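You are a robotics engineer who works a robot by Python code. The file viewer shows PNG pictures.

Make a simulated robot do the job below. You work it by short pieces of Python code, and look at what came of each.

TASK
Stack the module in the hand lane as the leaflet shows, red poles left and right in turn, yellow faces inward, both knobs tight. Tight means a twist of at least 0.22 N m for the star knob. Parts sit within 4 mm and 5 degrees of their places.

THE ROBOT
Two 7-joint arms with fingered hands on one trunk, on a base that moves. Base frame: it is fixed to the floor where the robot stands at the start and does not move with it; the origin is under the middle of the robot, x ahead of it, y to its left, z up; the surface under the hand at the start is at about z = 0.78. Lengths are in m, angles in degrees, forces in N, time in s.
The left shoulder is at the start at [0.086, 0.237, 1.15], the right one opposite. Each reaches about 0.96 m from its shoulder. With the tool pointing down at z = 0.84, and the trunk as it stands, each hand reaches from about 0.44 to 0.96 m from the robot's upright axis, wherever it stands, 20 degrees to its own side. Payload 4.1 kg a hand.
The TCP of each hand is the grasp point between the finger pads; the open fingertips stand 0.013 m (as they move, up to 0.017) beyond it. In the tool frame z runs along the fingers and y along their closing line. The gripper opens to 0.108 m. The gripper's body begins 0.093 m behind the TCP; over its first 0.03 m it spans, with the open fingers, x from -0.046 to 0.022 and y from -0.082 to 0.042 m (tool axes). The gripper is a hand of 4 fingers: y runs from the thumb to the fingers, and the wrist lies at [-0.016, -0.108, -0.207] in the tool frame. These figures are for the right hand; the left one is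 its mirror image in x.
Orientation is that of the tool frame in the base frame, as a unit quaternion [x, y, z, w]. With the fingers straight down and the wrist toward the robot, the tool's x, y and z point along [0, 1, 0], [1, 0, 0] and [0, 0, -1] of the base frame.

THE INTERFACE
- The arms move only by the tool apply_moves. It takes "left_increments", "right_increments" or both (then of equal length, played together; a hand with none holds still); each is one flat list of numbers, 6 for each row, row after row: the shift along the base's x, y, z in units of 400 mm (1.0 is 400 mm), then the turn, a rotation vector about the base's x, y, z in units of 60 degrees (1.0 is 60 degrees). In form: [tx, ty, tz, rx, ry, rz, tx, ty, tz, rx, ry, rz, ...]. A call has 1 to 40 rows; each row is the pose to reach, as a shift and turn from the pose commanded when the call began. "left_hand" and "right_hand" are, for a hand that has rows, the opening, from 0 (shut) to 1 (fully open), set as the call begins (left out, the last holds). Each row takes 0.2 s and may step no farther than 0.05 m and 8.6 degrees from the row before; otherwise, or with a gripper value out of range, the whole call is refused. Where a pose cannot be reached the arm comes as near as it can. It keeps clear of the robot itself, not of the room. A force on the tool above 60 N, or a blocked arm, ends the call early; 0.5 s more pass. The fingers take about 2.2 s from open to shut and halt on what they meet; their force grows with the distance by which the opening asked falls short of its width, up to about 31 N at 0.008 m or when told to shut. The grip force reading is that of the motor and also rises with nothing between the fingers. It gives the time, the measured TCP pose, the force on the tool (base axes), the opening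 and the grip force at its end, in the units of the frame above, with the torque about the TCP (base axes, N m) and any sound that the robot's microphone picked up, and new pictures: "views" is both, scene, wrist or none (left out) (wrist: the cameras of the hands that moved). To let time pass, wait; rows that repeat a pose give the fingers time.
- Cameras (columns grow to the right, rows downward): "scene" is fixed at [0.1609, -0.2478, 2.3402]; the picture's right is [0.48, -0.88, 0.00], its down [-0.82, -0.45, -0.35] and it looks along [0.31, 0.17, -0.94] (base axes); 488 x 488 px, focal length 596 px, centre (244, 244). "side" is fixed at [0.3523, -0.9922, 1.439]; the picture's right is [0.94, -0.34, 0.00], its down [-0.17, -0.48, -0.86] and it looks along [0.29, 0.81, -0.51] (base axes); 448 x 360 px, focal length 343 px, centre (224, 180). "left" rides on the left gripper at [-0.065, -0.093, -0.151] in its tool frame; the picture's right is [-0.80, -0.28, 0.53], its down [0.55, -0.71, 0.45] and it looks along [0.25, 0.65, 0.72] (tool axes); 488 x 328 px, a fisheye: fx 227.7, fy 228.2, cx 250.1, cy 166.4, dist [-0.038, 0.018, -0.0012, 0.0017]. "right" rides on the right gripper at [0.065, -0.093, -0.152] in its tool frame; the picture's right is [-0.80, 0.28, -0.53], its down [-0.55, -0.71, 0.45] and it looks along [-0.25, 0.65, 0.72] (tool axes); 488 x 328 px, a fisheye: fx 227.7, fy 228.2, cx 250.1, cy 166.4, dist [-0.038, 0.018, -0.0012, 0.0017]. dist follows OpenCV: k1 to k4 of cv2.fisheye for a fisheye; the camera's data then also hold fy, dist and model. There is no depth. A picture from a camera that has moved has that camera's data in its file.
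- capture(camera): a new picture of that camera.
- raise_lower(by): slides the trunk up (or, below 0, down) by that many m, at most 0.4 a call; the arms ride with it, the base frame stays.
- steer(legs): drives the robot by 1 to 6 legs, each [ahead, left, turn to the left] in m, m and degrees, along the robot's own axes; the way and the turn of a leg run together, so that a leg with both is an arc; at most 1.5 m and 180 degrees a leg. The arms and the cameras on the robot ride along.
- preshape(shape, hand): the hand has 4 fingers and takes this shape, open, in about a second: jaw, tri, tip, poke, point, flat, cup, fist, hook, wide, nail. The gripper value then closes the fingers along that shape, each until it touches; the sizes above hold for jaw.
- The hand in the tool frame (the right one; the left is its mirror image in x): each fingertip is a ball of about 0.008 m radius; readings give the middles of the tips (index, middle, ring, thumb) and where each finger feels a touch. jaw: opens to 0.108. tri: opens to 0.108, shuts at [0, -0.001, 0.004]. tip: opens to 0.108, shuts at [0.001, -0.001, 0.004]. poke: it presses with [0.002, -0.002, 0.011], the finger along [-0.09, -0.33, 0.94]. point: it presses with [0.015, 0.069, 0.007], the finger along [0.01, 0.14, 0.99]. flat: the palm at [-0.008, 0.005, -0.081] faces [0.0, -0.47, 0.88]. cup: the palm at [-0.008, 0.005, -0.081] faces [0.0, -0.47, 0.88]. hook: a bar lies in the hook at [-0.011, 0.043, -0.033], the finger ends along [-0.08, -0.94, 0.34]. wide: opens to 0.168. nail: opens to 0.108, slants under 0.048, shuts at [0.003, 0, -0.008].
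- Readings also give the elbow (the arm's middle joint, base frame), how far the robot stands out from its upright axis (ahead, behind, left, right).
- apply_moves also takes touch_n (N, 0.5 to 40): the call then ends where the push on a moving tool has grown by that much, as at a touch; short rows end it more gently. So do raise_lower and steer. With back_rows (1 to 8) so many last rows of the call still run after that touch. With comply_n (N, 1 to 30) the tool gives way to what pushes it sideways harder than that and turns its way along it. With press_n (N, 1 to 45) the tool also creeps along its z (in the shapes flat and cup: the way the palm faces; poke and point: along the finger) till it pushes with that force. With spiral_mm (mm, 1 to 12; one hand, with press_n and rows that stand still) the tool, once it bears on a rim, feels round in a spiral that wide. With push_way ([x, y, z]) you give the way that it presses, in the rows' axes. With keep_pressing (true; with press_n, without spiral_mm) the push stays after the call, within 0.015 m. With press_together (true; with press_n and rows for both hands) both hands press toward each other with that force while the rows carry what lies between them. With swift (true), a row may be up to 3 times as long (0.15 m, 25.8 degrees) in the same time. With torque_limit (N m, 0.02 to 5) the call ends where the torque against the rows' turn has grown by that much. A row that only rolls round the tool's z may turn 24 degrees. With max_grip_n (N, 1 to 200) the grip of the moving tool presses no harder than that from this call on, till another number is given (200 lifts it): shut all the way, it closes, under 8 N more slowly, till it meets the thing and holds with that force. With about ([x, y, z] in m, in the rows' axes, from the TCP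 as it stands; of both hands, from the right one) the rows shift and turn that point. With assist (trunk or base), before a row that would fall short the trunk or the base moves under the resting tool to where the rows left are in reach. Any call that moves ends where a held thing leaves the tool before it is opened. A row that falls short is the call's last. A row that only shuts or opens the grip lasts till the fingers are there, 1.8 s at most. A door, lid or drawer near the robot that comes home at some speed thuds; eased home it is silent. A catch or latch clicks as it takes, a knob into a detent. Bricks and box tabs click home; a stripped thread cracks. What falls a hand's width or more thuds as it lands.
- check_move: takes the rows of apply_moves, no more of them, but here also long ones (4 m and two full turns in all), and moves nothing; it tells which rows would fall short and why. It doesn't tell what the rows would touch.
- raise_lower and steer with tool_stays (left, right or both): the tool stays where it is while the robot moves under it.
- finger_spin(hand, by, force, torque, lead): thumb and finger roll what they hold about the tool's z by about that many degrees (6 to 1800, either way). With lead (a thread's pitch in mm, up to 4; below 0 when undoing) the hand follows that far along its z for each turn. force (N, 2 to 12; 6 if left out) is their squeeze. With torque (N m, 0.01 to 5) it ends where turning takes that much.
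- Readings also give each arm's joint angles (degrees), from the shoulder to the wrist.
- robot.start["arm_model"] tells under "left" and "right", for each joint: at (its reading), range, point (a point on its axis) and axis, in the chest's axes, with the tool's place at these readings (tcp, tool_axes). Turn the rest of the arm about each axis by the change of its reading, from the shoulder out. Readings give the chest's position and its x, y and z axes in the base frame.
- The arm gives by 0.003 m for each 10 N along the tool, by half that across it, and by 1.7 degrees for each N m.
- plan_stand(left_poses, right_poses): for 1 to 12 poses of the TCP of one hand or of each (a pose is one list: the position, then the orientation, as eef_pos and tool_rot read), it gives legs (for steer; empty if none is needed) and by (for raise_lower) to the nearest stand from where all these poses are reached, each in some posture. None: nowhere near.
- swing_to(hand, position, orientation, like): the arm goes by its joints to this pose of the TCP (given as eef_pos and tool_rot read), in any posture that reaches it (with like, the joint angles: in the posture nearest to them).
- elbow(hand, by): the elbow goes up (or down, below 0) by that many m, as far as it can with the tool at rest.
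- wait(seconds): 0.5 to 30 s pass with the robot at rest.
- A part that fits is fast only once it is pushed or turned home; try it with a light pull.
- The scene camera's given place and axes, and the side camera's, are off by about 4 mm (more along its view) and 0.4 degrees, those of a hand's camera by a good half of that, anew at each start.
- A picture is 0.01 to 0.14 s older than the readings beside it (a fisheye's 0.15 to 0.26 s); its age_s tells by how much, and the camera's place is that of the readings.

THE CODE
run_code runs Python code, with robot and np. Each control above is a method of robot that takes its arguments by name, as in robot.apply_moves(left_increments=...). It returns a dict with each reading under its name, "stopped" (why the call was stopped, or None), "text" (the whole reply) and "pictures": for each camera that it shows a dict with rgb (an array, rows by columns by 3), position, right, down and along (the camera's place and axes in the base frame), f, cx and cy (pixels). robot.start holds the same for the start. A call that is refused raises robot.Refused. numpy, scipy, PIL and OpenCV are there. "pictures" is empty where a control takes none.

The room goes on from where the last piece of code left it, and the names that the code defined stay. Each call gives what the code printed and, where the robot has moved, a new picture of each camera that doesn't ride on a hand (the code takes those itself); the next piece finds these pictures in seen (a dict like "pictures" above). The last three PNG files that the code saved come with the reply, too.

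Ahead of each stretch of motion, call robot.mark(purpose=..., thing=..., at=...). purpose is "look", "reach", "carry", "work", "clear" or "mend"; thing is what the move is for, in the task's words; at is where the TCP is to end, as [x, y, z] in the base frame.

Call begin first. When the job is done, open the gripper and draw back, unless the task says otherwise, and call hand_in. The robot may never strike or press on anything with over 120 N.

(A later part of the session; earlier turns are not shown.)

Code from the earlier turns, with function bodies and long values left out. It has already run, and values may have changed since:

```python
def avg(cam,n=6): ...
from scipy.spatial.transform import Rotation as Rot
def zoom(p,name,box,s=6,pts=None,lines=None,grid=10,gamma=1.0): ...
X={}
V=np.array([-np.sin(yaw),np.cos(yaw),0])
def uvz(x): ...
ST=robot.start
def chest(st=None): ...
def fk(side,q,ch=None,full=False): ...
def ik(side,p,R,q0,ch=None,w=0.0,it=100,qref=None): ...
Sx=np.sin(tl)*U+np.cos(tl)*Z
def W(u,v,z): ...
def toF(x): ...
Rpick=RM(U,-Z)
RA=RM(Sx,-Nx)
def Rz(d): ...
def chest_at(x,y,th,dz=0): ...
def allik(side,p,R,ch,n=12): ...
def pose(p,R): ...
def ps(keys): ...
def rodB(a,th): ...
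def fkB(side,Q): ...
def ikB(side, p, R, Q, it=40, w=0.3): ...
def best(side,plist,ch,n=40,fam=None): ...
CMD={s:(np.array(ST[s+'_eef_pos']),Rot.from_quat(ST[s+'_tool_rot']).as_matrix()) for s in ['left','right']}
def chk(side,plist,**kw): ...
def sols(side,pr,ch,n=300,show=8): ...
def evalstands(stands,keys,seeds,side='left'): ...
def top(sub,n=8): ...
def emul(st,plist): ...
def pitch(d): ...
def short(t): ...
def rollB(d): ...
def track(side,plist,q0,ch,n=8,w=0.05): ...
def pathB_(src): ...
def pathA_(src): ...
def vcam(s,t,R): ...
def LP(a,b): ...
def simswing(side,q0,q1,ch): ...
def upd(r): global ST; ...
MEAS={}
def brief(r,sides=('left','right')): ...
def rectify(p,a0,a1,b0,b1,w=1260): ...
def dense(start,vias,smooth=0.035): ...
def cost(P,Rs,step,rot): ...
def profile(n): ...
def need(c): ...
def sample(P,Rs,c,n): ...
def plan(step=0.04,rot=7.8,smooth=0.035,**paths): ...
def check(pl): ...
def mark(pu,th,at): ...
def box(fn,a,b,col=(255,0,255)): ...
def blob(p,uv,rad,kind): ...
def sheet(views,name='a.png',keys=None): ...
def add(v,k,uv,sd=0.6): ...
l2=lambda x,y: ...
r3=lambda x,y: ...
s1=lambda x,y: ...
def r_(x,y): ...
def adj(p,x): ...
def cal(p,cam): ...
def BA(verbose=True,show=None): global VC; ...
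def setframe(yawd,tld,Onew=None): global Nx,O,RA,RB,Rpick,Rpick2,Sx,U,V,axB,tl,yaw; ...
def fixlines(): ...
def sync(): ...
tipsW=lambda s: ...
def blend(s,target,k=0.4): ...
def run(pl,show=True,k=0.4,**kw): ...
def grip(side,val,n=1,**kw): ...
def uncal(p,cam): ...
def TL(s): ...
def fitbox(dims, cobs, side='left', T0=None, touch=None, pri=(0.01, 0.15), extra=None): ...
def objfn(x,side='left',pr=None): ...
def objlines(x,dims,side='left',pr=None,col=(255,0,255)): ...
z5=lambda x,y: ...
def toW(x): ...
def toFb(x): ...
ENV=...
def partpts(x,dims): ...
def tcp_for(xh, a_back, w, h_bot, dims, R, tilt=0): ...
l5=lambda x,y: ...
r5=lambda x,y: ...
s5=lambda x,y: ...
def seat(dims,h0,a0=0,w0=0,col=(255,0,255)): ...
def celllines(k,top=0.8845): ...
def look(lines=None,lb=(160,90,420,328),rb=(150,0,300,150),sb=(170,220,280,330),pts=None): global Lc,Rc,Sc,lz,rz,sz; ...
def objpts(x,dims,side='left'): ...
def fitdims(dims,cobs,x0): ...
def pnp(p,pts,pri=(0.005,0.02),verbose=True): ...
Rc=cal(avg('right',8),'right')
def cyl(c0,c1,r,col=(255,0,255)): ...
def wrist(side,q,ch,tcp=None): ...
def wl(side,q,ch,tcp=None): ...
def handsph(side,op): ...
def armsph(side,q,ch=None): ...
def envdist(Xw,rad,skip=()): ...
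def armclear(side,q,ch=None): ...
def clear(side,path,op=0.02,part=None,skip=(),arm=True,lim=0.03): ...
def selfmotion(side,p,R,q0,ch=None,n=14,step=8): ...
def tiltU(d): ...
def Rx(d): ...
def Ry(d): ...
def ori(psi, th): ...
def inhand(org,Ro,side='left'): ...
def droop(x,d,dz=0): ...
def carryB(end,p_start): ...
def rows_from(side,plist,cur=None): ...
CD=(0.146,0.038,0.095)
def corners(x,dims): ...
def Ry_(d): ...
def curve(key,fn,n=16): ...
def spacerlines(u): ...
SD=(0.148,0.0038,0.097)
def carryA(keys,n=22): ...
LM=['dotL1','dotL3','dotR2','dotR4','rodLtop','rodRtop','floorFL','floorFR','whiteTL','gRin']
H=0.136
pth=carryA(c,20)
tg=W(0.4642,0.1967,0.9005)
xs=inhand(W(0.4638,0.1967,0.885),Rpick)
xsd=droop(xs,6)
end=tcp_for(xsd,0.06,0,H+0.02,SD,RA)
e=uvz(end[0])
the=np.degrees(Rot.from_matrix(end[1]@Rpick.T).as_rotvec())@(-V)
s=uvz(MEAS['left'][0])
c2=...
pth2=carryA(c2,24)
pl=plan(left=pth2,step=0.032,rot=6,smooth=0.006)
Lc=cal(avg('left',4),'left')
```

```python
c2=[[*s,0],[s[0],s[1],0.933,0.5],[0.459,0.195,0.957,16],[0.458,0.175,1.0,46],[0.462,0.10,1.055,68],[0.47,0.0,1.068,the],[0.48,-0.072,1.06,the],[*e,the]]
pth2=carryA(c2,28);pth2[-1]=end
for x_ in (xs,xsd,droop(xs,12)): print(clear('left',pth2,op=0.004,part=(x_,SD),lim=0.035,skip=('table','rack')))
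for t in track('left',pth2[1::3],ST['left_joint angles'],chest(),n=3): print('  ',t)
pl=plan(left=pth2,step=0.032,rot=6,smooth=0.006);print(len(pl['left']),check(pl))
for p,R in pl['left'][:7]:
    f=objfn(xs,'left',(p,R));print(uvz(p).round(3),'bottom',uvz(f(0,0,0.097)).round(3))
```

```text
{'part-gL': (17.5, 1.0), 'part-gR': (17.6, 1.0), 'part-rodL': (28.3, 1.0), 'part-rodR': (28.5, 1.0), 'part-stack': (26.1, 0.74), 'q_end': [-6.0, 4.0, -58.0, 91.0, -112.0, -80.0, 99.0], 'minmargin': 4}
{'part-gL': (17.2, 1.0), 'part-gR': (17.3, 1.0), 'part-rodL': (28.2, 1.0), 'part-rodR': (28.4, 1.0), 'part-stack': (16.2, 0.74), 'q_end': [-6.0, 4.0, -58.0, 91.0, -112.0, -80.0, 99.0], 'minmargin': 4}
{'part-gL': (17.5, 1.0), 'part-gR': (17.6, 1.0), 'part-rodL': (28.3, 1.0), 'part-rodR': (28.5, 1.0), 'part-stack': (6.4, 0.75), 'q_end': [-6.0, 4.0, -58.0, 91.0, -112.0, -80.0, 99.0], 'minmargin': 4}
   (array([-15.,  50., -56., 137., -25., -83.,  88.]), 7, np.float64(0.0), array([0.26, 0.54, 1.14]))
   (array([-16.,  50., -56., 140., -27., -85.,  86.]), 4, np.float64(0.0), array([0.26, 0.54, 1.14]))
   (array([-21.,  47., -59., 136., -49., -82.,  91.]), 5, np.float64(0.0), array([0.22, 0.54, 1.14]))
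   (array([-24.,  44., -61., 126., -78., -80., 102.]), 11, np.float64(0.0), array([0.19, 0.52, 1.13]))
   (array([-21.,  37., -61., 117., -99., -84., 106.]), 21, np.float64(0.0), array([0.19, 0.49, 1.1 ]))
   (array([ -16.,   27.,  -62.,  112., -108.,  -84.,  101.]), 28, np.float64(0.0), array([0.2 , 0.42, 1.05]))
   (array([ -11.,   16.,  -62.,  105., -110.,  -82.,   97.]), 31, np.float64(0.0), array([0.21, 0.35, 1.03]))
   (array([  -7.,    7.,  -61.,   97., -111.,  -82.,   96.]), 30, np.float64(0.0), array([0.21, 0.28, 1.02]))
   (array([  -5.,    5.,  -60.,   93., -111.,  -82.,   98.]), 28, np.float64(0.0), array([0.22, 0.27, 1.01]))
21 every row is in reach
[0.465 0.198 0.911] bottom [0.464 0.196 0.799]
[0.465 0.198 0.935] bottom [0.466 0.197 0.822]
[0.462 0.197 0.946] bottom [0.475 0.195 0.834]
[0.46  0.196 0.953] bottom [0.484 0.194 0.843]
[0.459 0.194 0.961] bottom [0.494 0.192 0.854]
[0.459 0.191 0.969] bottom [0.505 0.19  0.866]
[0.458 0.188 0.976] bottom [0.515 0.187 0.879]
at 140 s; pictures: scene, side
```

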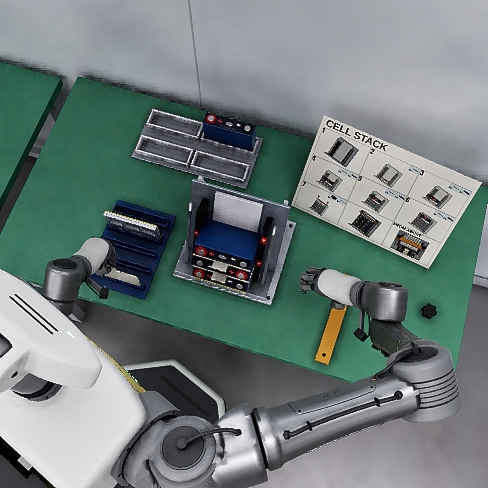

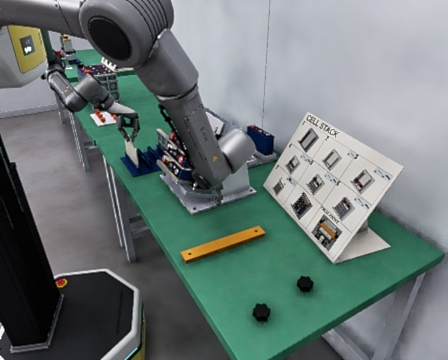

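```python
c2[4]=[0.462,0.105,1.062,70];c2[5]=[0.47,0.0,1.073,the]
pth2=carryA(c2,28);pth2[-1]=end
print(clear('left',pth2,op=0.004,part=(droop(xs,10),SD),lim=0.035,skip=('table','rack')))
pl=plan(left=pth2,step=0.032,rot=6,smooth=0.006);ck=check(pl);print(ck)
assert 'every row' in ck
mark('carry','spacer',end[0])
r=run(pl)
look(lines=objlines(xsd,SD)+seat(CD,0.098,col=(0,255,255)),pts=np.array([X[k] for k in LM]),lb=(160,100,440,328),rb=(210,0,360,150),sb=(170,200,280,310))
```

```text
{'part-gL': (17.3, 1.0), 'part-gR': (17.4, 1.0), 'part-rodL': (28.2, 1.0), 'part-rodR': (28.4, 1.0), 'part-stack': (13.4, 1.0), 'q_end': [-6.0, 4.0, -58.0, 91.0, -112.0, -80.0, 100.0], 'minmargin': 4}
every row is in reach
t 145.1 stopped None base [0.0745, 0.0691, -10.0] chest [0.0784, 0.0684, 1.3968]
  left uvz [ 0.4959 -0.0823  1.0468] F [0.1754 0.0006 0.1568] force [0.2, 0.2, -1.1] tq [-0.01, 0.03, -0.01] w 0.0 gf 31.2 q [-0.7, 7.2, -64.2, 91.2, -105.9, -86.6, 97.2]
  extra {'left_touch': [[-0.0086, -0.0009, 0.0035], [0.0094, -0.0006, 0.0036], None, [-0.0014, -0.0038, 0.003]], "left joints allow a turn about the tool's z of": [160.0, -40.0]}
  err left [-2.5 -1.4  0.5] [-0.16  0.1  -0.14]
at 145 s; pictures: scene, side, a.png, b.png, c.png
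```

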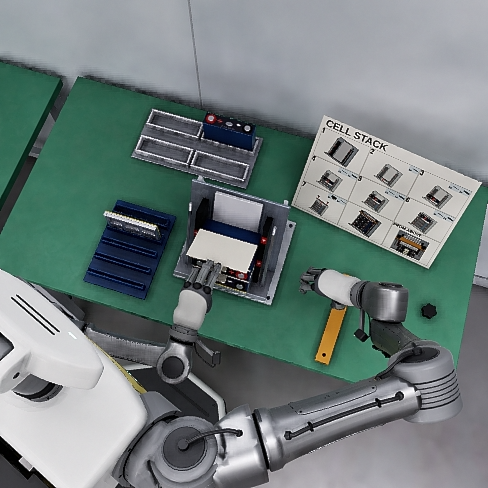

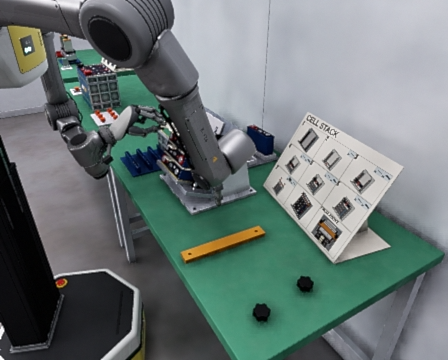

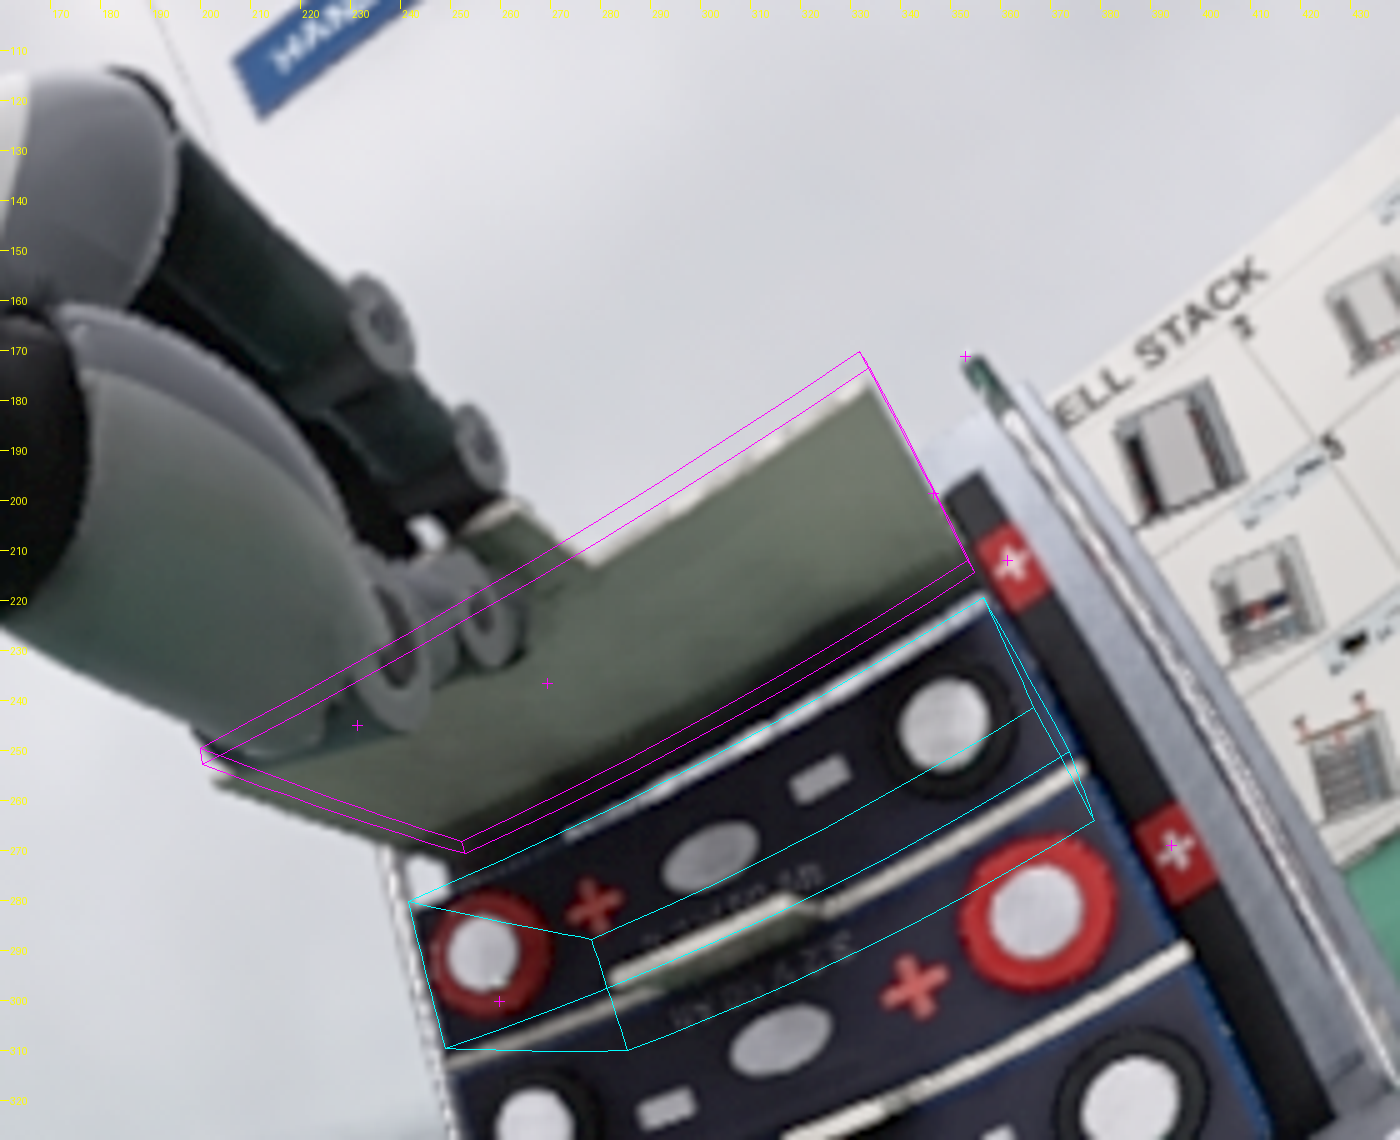

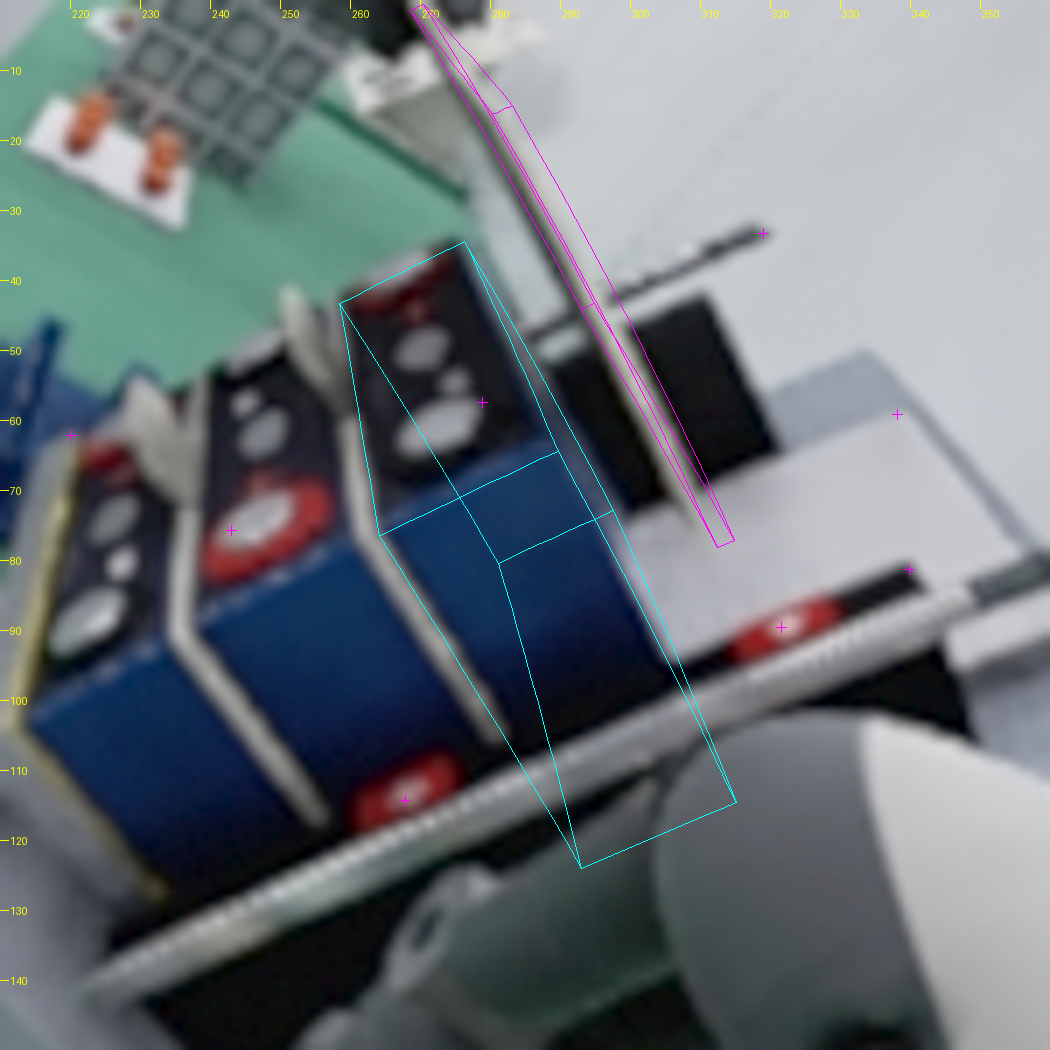

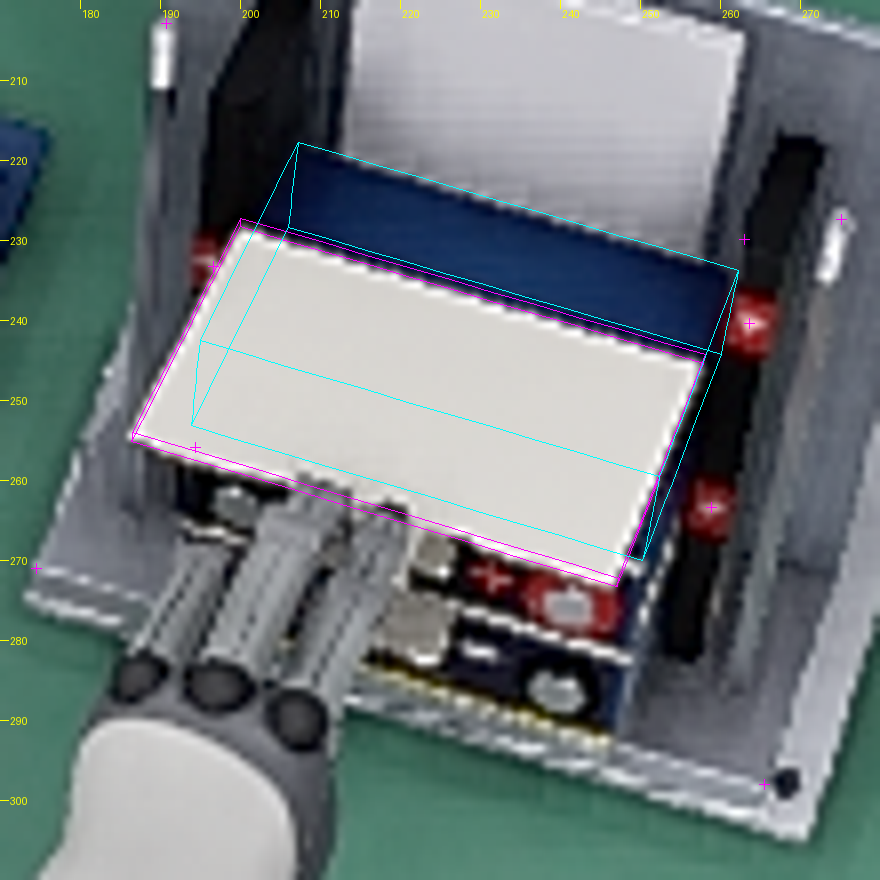

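```python
Lp=pnp(Lc,[(X['rodRtop'],lz(973,358)),(X['dotR4'],lz(1013,563)),(X['dotR2'],lz(1177,850))],pri=(0.003,0.008))
Rp=pnp(Rc,[(X['rodLtop'],rz(762,228)),(X['dotR4'],rz(785,624)),(X['dotR2'],rz(408,790))],pri=(0.002,0.005))
co=[(Lp,(-1,-1,0),*lz(870,385)),(Lp,(1,-1,0),*lz(213,783)),(Lp,(1,-1,1),*lz(460,862)),
 (Rp,(-1,-1,1),*rz(700,542)),
 (Sc,(1,1,1),*sz(240,224)),(Sc,(-1,1,1),*sz(704,360)),(Sc,(1,-1,0),*sz(131,439)),(Sc,(-1,-1,0),*sz(616,584))]
xh=fitbox(SD,co,T0=xsd,touch=[[-0.0086,-0.0009,0.0035],[0.0094,-0.0006,0.0036]] if False else None)
for p in objpts(xh,SD): print((toF(p)*1000).round(1))
zoom(Lp,'a.png',(160,100,440,328),5,gamma=0.5,lines=objlines(xh,SD)+seat(CD,0.098,col=(0,255,255)))
zoom(Rp,'b.png',(210,0,360,150),7,gamma=0.6,lines=objlines(xh,SD))
```

```text
cam shift (a,w,h) mm [-0.3  0.3  1.1] rot deg [ 0.22 -0.09  0.03] res [-0.1  0.1  0.1  0.   0.  -0.1]
cam shift (a,w,h) mm [ 0.  -0.7 -0.9] rot deg [ 0.03 -0.03 -0.13] res [ 0.3  0.1 -0.2 -0.5 -0.1  0.5]
in hand mm [ 0.4 -3.  16.4] deg [ 5.94 -0.42 -0.04] sd [0.3 0.4 0.5] [0.37 0.25 0.23] res [ 1.4  0.3 -3.4 -1.3  3.7  1.6  2.2  0.5 -0.5 -1.2 -0.9 -0.5 -1.1  0.4 -1.5  1.1]
[159.6 -73.  153.6]
[ 62.6 -74.  152.9]
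[159.5 -73.  157.4]
[ 62.5 -74.  156.7]
[158.1  75.  153.4]
[ 61.1  74.  152.7]
[158.1  75.  157.2]
[ 61.1  74.  156.5]
at 145 s; pictures: a.png, b.png
```

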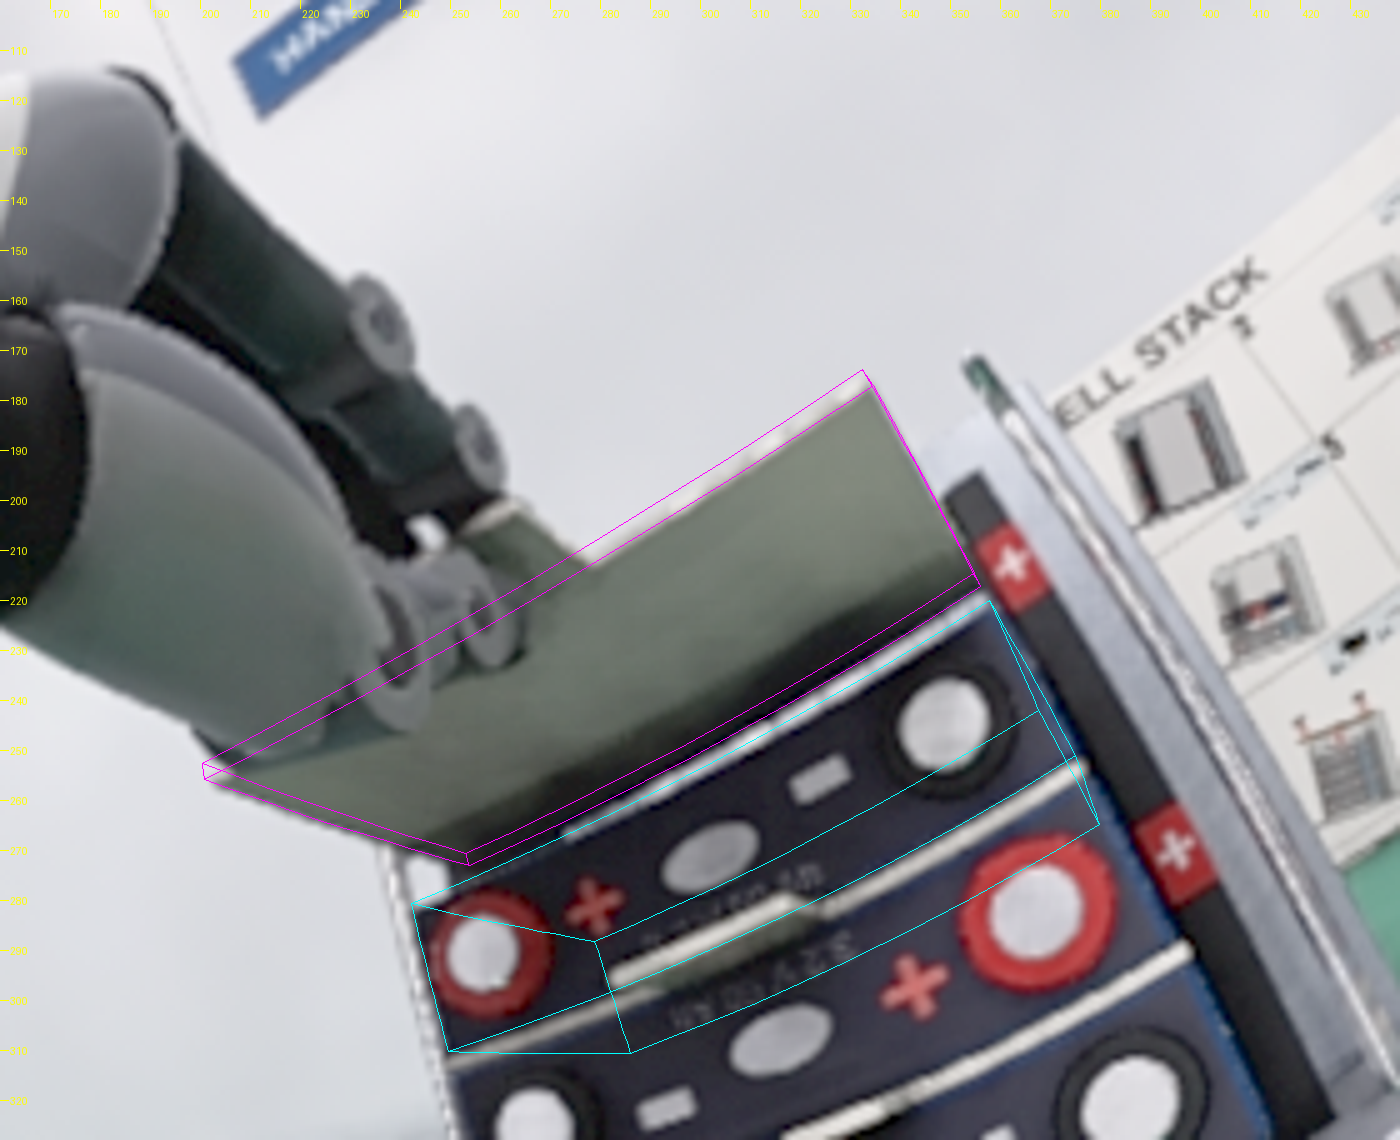

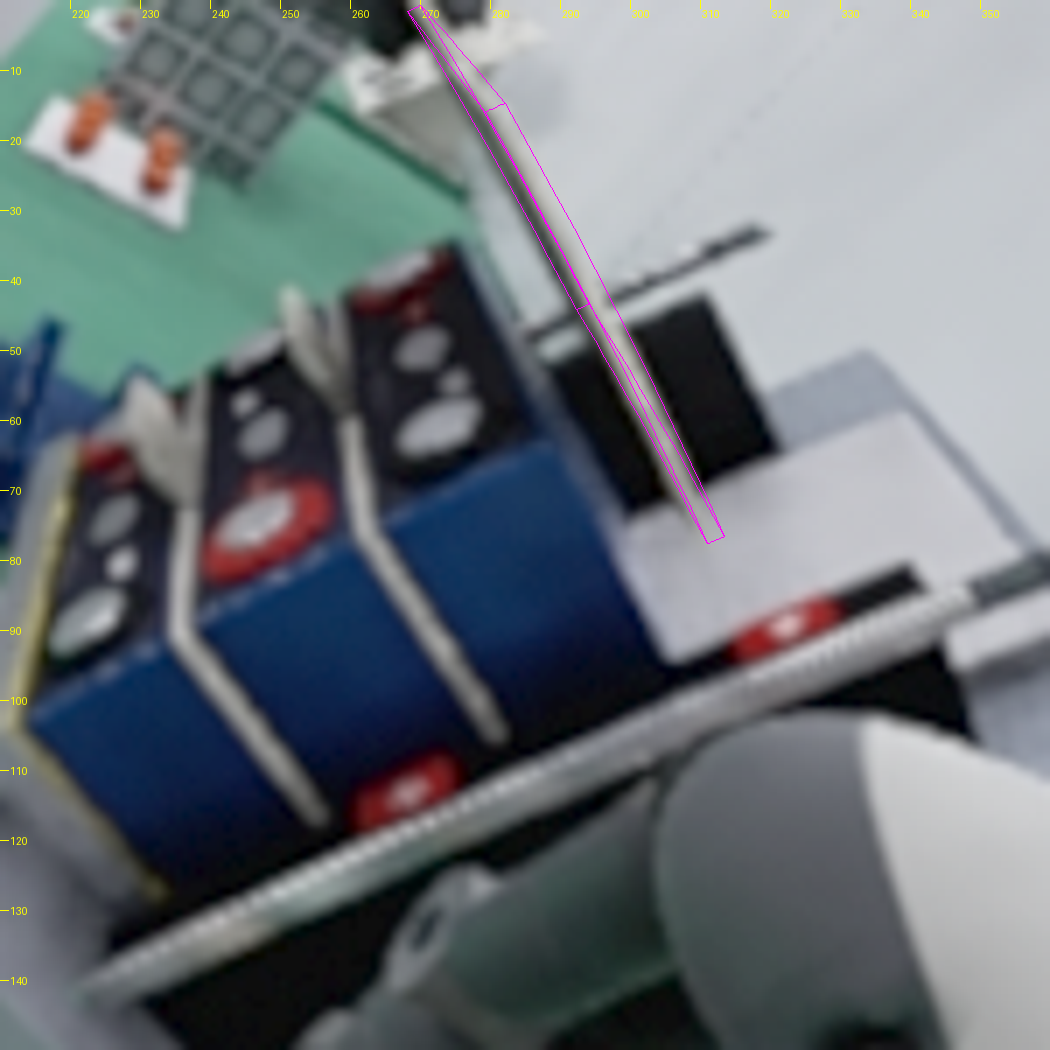

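```python
def rel(tg,side='left'):
    # commanded pose that moves the measured pose onto tg
    return (CMD[side][0]+tg[0]-MEAS[side][0],tg[1]@MEAS[side][1].T@CMD[side][1])
t1=tcp_for(xh,0.025,0,H+0.007,SD,RA);t2=tcp_for(xh,0.0025,0,H+0.0005,SD,RA)
print(toF(t2[0]),clear('left',[t1,t2],op=0.004,part=(xh,SD),lim=0.015,arm=False))
mark('carry','spacer',t2[0])
r=run(plan(left=[t1,t2],step=0.012,rot=2,smooth=0.008),touch_n=4)
for p in objpts(xh,SD)[[0,1,4,5]]: print((toF(p)*1000).round(1))
look(lines=seat(SD,H),pts=np.array([X[k] for k in LM]),lb=(160,100,440,328),rb=(210,0,360,150),sb=(170,200,280,310))
```

```text
[ 0.1161 -0.0005  0.1397] {'hand-stack': (4.1, 1.0), 'hand-tab2': (12.2, 1.0), 'part-back': (12.5, 1.0), 'part-white': (3.5, 1.0), 'part-gL': (4.5, 0.28), 'part-gR': (5.0, 0.69), 'part-stack': (0.8, 1.0)}
t 148.1 stopped None base [0.0745, 0.0692, -10.0] chest [0.0788, 0.0684, 1.3968]
  left uvz [ 0.5436 -0.0833  1.0073] F [ 0.1156 -0.0004  0.1408] force [0.1, -0.3, 0.4] tq [0.02, -0.01, -0.01] w 0.0 gf 30.3 q [3.0, 7.4, -60.7, 82.1, -103.6, -86.1, 104.9]
  extra {'left_touch': [[-0.0091, -0.0004, 0.0039], [0.0103, -0.0015, 0.0026], None, [-0.0017, -0.0043, 0.0027]], "left joints allow a turn about the tool's z of": [170.0, -40.0]}
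  err left [0.9 0.3 0.8] [-0.04  0.13 -0.07]
[ 99.1 -73.9 137.6]
[  2.1 -74.  137.3]
[ 98.9  74.1 137.6]
[  1.9  74.  137.4]
at 148 s; pictures: scene, side, a.png, b.png, c.png
```

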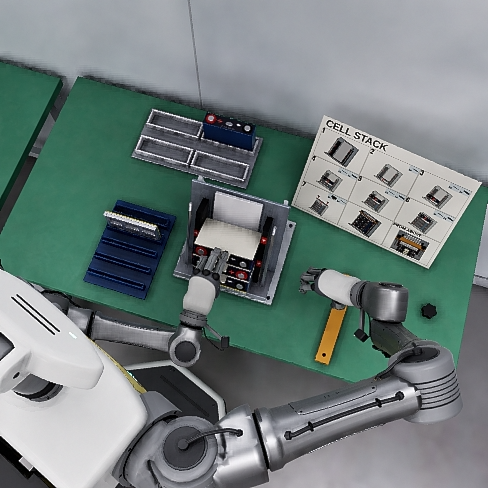

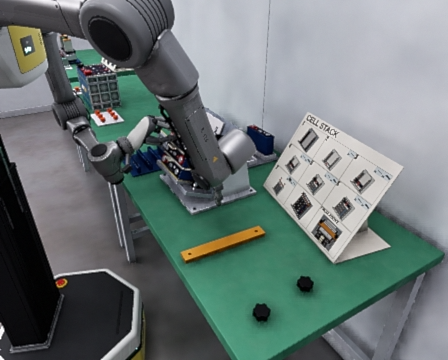

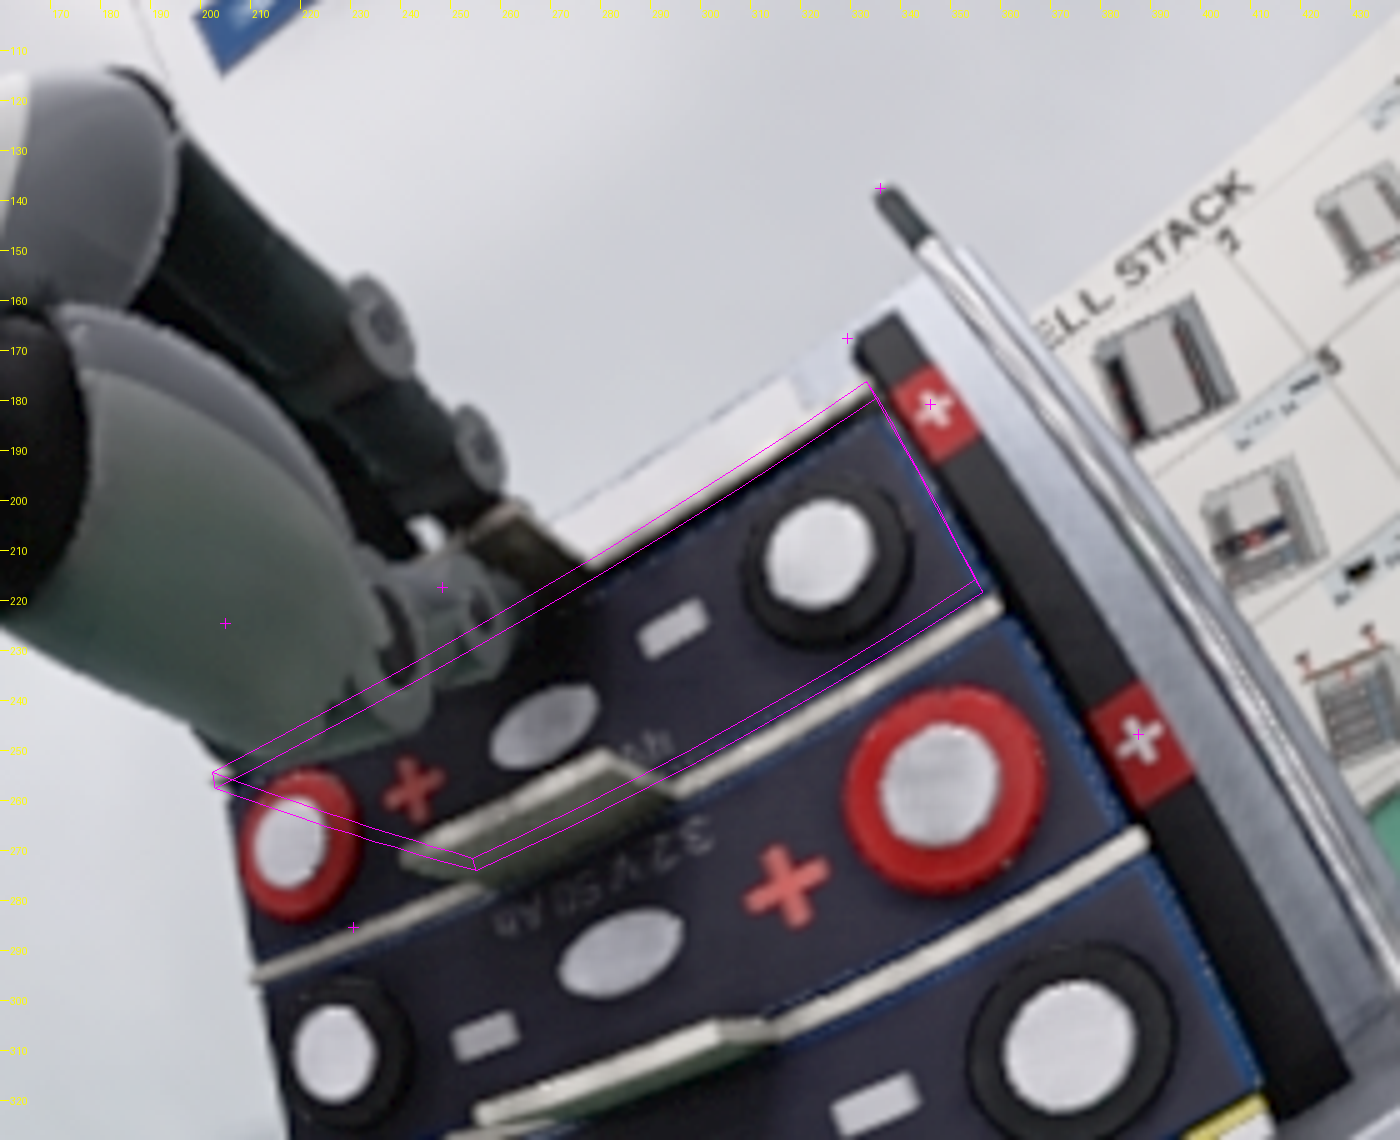

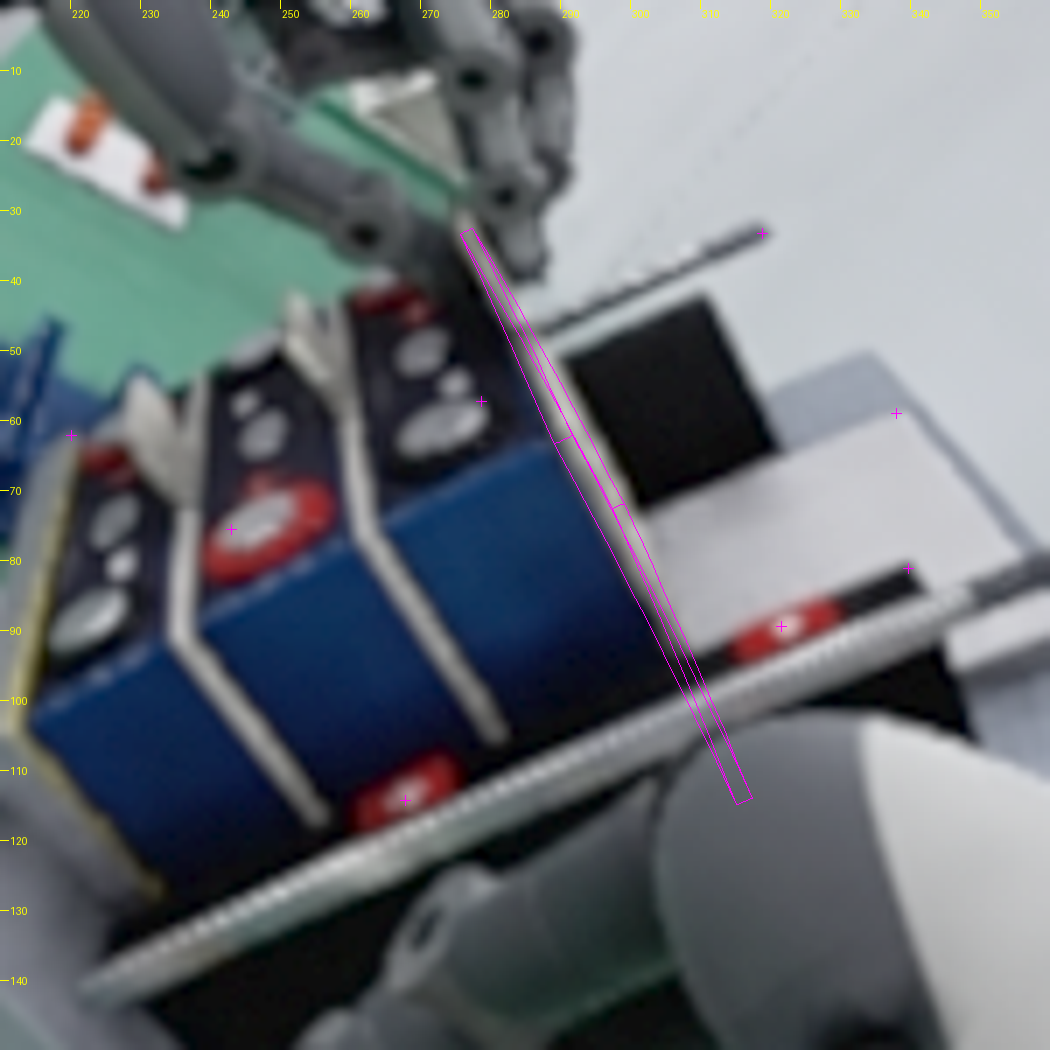

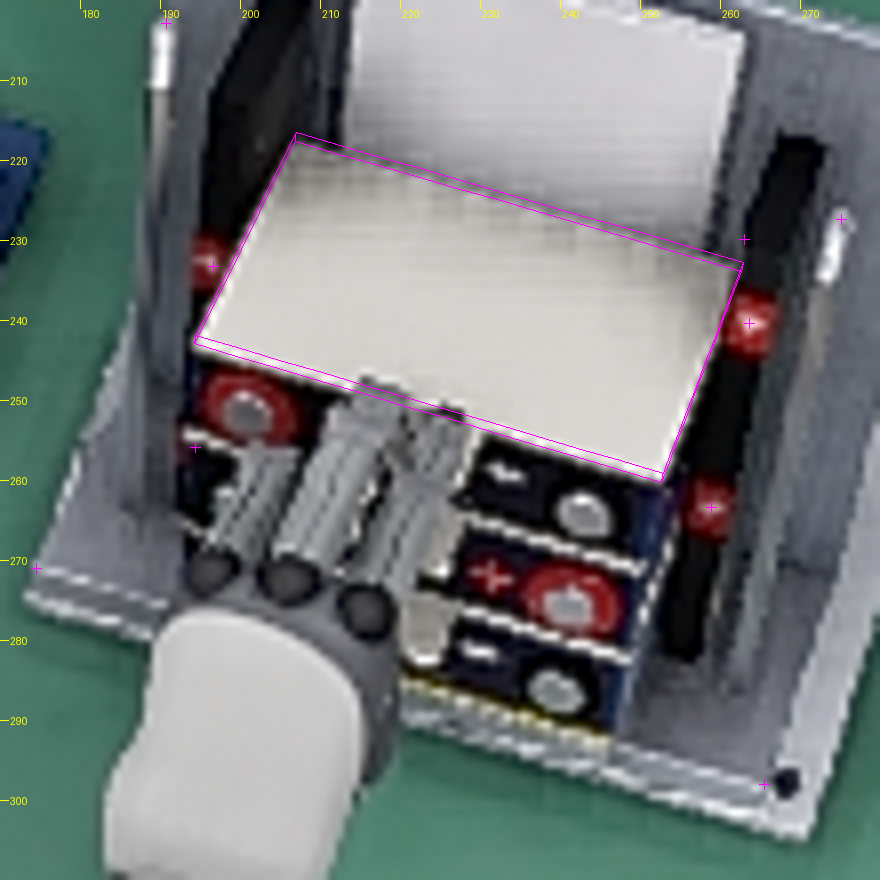

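```python
p,R=CMD['left']
mark('clear','spacer',p)
r=run({'left':[(p-0.001*Sx,R),(p-0.001*Sx,R)]},left_hand=0.17)
look(lines=seat(SD,H),lb=(160,100,440,328),rb=(210,0,360,150),sb=(170,200,280,310))
H=0.140
ENV['stack']=('F',(0,-0.074,0),(0.101,0.074,0.140))
ENV['tab3']=('F',(0,-0.018,0.136),(0.124,0.018,0.140))
ch=chest()
for tl_ in (0,-10,-18):
    Rt=tiltU(tl_)@Rpick;pt=W(0.9675,0.0368,0.8725)
    q,e_,er=ik('left',pt,Rt,np.array([50,47,-83,56,39,-32,77.]),ch)
    print(tl_,e_)
    for qq in selfmotion('left',pt,Rt,q,ch,n=10,step=12)[::2]:
        print('   ',qq.round(0),armclear('left',qq,ch),uvz(fk('left',qq,ch,True)[2][3]).round(2))
```

```text
t 149.8 stopped None base [0.0745, 0.0692, -10.0] chest [0.0787, 0.0684, 1.3968]
  left uvz [ 0.544  -0.0827  1.0042] F [0.1139 0.0002 0.1382] force [0.7, -0.3, 0.4] tq [-0.02, 0.01, -0.01] w 0.0168 gf 0.1 q [2.9, 7.3, -60.8, 81.8, -103.7, -86.2, 105.1]
  extra {"left joints allow a turn about the tool's z of": [170.0, -40.0]}
  err left [ 1.2  1.  -1.7] [-0.02  0.08 -0.04]
0 2.121837765919711e-05
    [  74.   22. -145.   42.   74.  -17.  103.] ('gusL3', 34, 2) [0.61 0.16 1.29]
    [  74.   22. -145.   42.   74.  -17.  103.] ('gusL3', 34, 2) [0.61 0.16 1.29]
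    [  73.   23. -140.   41.   72.  -19.  101.] ('gusL3', 32, 2) [0.61 0.17 1.29]
    [  68.   26. -122.   40.   62.  -26.   92.] ('gusL3', 28, 2) [0.61 0.19 1.27]
    [  63.   27. -103.   39.   53.  -32.   83.] ('gusL3', 25, 2) [0.6  0.2  1.25]
    [ 58.  25. -85.  36.  44. -37.  74.] ('gusL3', 24, 3) [0.59 0.2  1.22]
    [ 54.  22. -66.  33.  33. -40.  65.] ('gusL3', 18, 4) [0.57 0.19 1.2 ]
    [ 52.  18. -48.  29.  22. -41.  57.] ('gusL3', 13, 4) [0.56 0.17 1.19]
    [ 51.  13. -30.  25.  10. -41.  49.] ('gusL3', 11, 5) [0.55 0.15 1.19]
    [ 53.   9. -12.  20.  -3. -39.  43.] ('gusL3', 11, 5) [0.55 0.13 1.19]
    [ 55.   6.   6.  15. -17. -36.  39.] ('gusL3', 14, 5) [0.55 0.12 1.2 ]
-10 0.00011284928521298404
    [  72.   27. -145.   42.   47.   -6.  133.] ('gusL3', 84, 3) [0.61 0.2  1.29]
    [  72.   27. -145.   42.   47.   -6.  133.] ('gusL3', 84, 3) [0.61 0.2  1.29]
    [  70.   29. -134.   43.   53.  -11.  117.] ('gusL3', 66, 2) [0.61 0.21 1.28]
    [  66.   30. -118.   43.   53.  -17.  102.] ('gusL3', 49, 2) [0.61 0.22 1.27]
    [  61.   31. -100.   43.   50.  -24.   89.] ('gusL3', 38, 2) [0.6  0.23 1.24]
    [ 55.  30. -81.  41.  44. -29.  78.] ('gusL3', 32, 2) [0.59 0.24 1.22]
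    [ 51.  26. -63.  39.  36. -34.  67.] ('gusL3', 32, 2) [0.57 0.23 1.2 ]
    [ 48.  22. -45.  37.  28. -37.  56.] ('gusL3', 28, 4) [0.56 0.21 1.18]
    [ 47.  16. -26.  33.  18. -39.  46.] ('gusL3', 23, 4) [0.55 0.19 1.17]
    [ 48.  11.  -8.  30.   7. -39.  37.] ('gusL3', 21, 5) [0.54 0.16 1.17]
    [ 50.   7.  10.  27.  -5. -38.  29.] ('gusL3', 21, 5) [0.54 0.14 1.18]
-18 0.00010538441387061178
    [  65.   31. -131.   32.    9.    3.  161.] ('gusL3', 108, 0) [0.61 0.23 1.26]
    [  65.   31. -130.   37.   24.   -1.  145.] ('gusL3', 108, 1) [0.61 0.23 1.26]
    [  65.   32. -124.   40.   37.   -5.  126.] ('gusL2', 92, 2) [0.61 0.24 1.26]
    [  62.   33. -112.   42.   45.  -10.  108.] ('gusL2', 70, 2) [0.6  0.24 1.25]
    [ 58.  33. -97.  43.  48. -16.  92.] ('gusL2', 54, 2) [0.6  0.25 1.24]
    [ 53.  32. -79.  43.  46. -22.  78.] ('gusL3', 44, 2) [0.58 0.25 1.21]
    [ 49.  29. -61.  41.  41. -28.  65.] ('gusL3', 40, 2) [0.57 0.25 1.19]
    [ 46.  24. -43.  39.  34. -32.  54.] ('gusL3', 42, 2) [0.56 0.23 1.17]
    [ 45.  18. -25.  37.  26. -36.  43.] ('gusL3', 37, 4) [0.55 0.21 1.16]
    [ 45.  13.  -6.  34.  17. -37.  32.] ('gusL3', 35, 4) [0.54 0.18 1.16]
    [ 48.   8.  12.  31.   6. -38.  23.] ('gusL3', 33, 5) [0.54 0.15 1.17]
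at 150 s; pictures: scene, side, a.png, b.png, c.png
```

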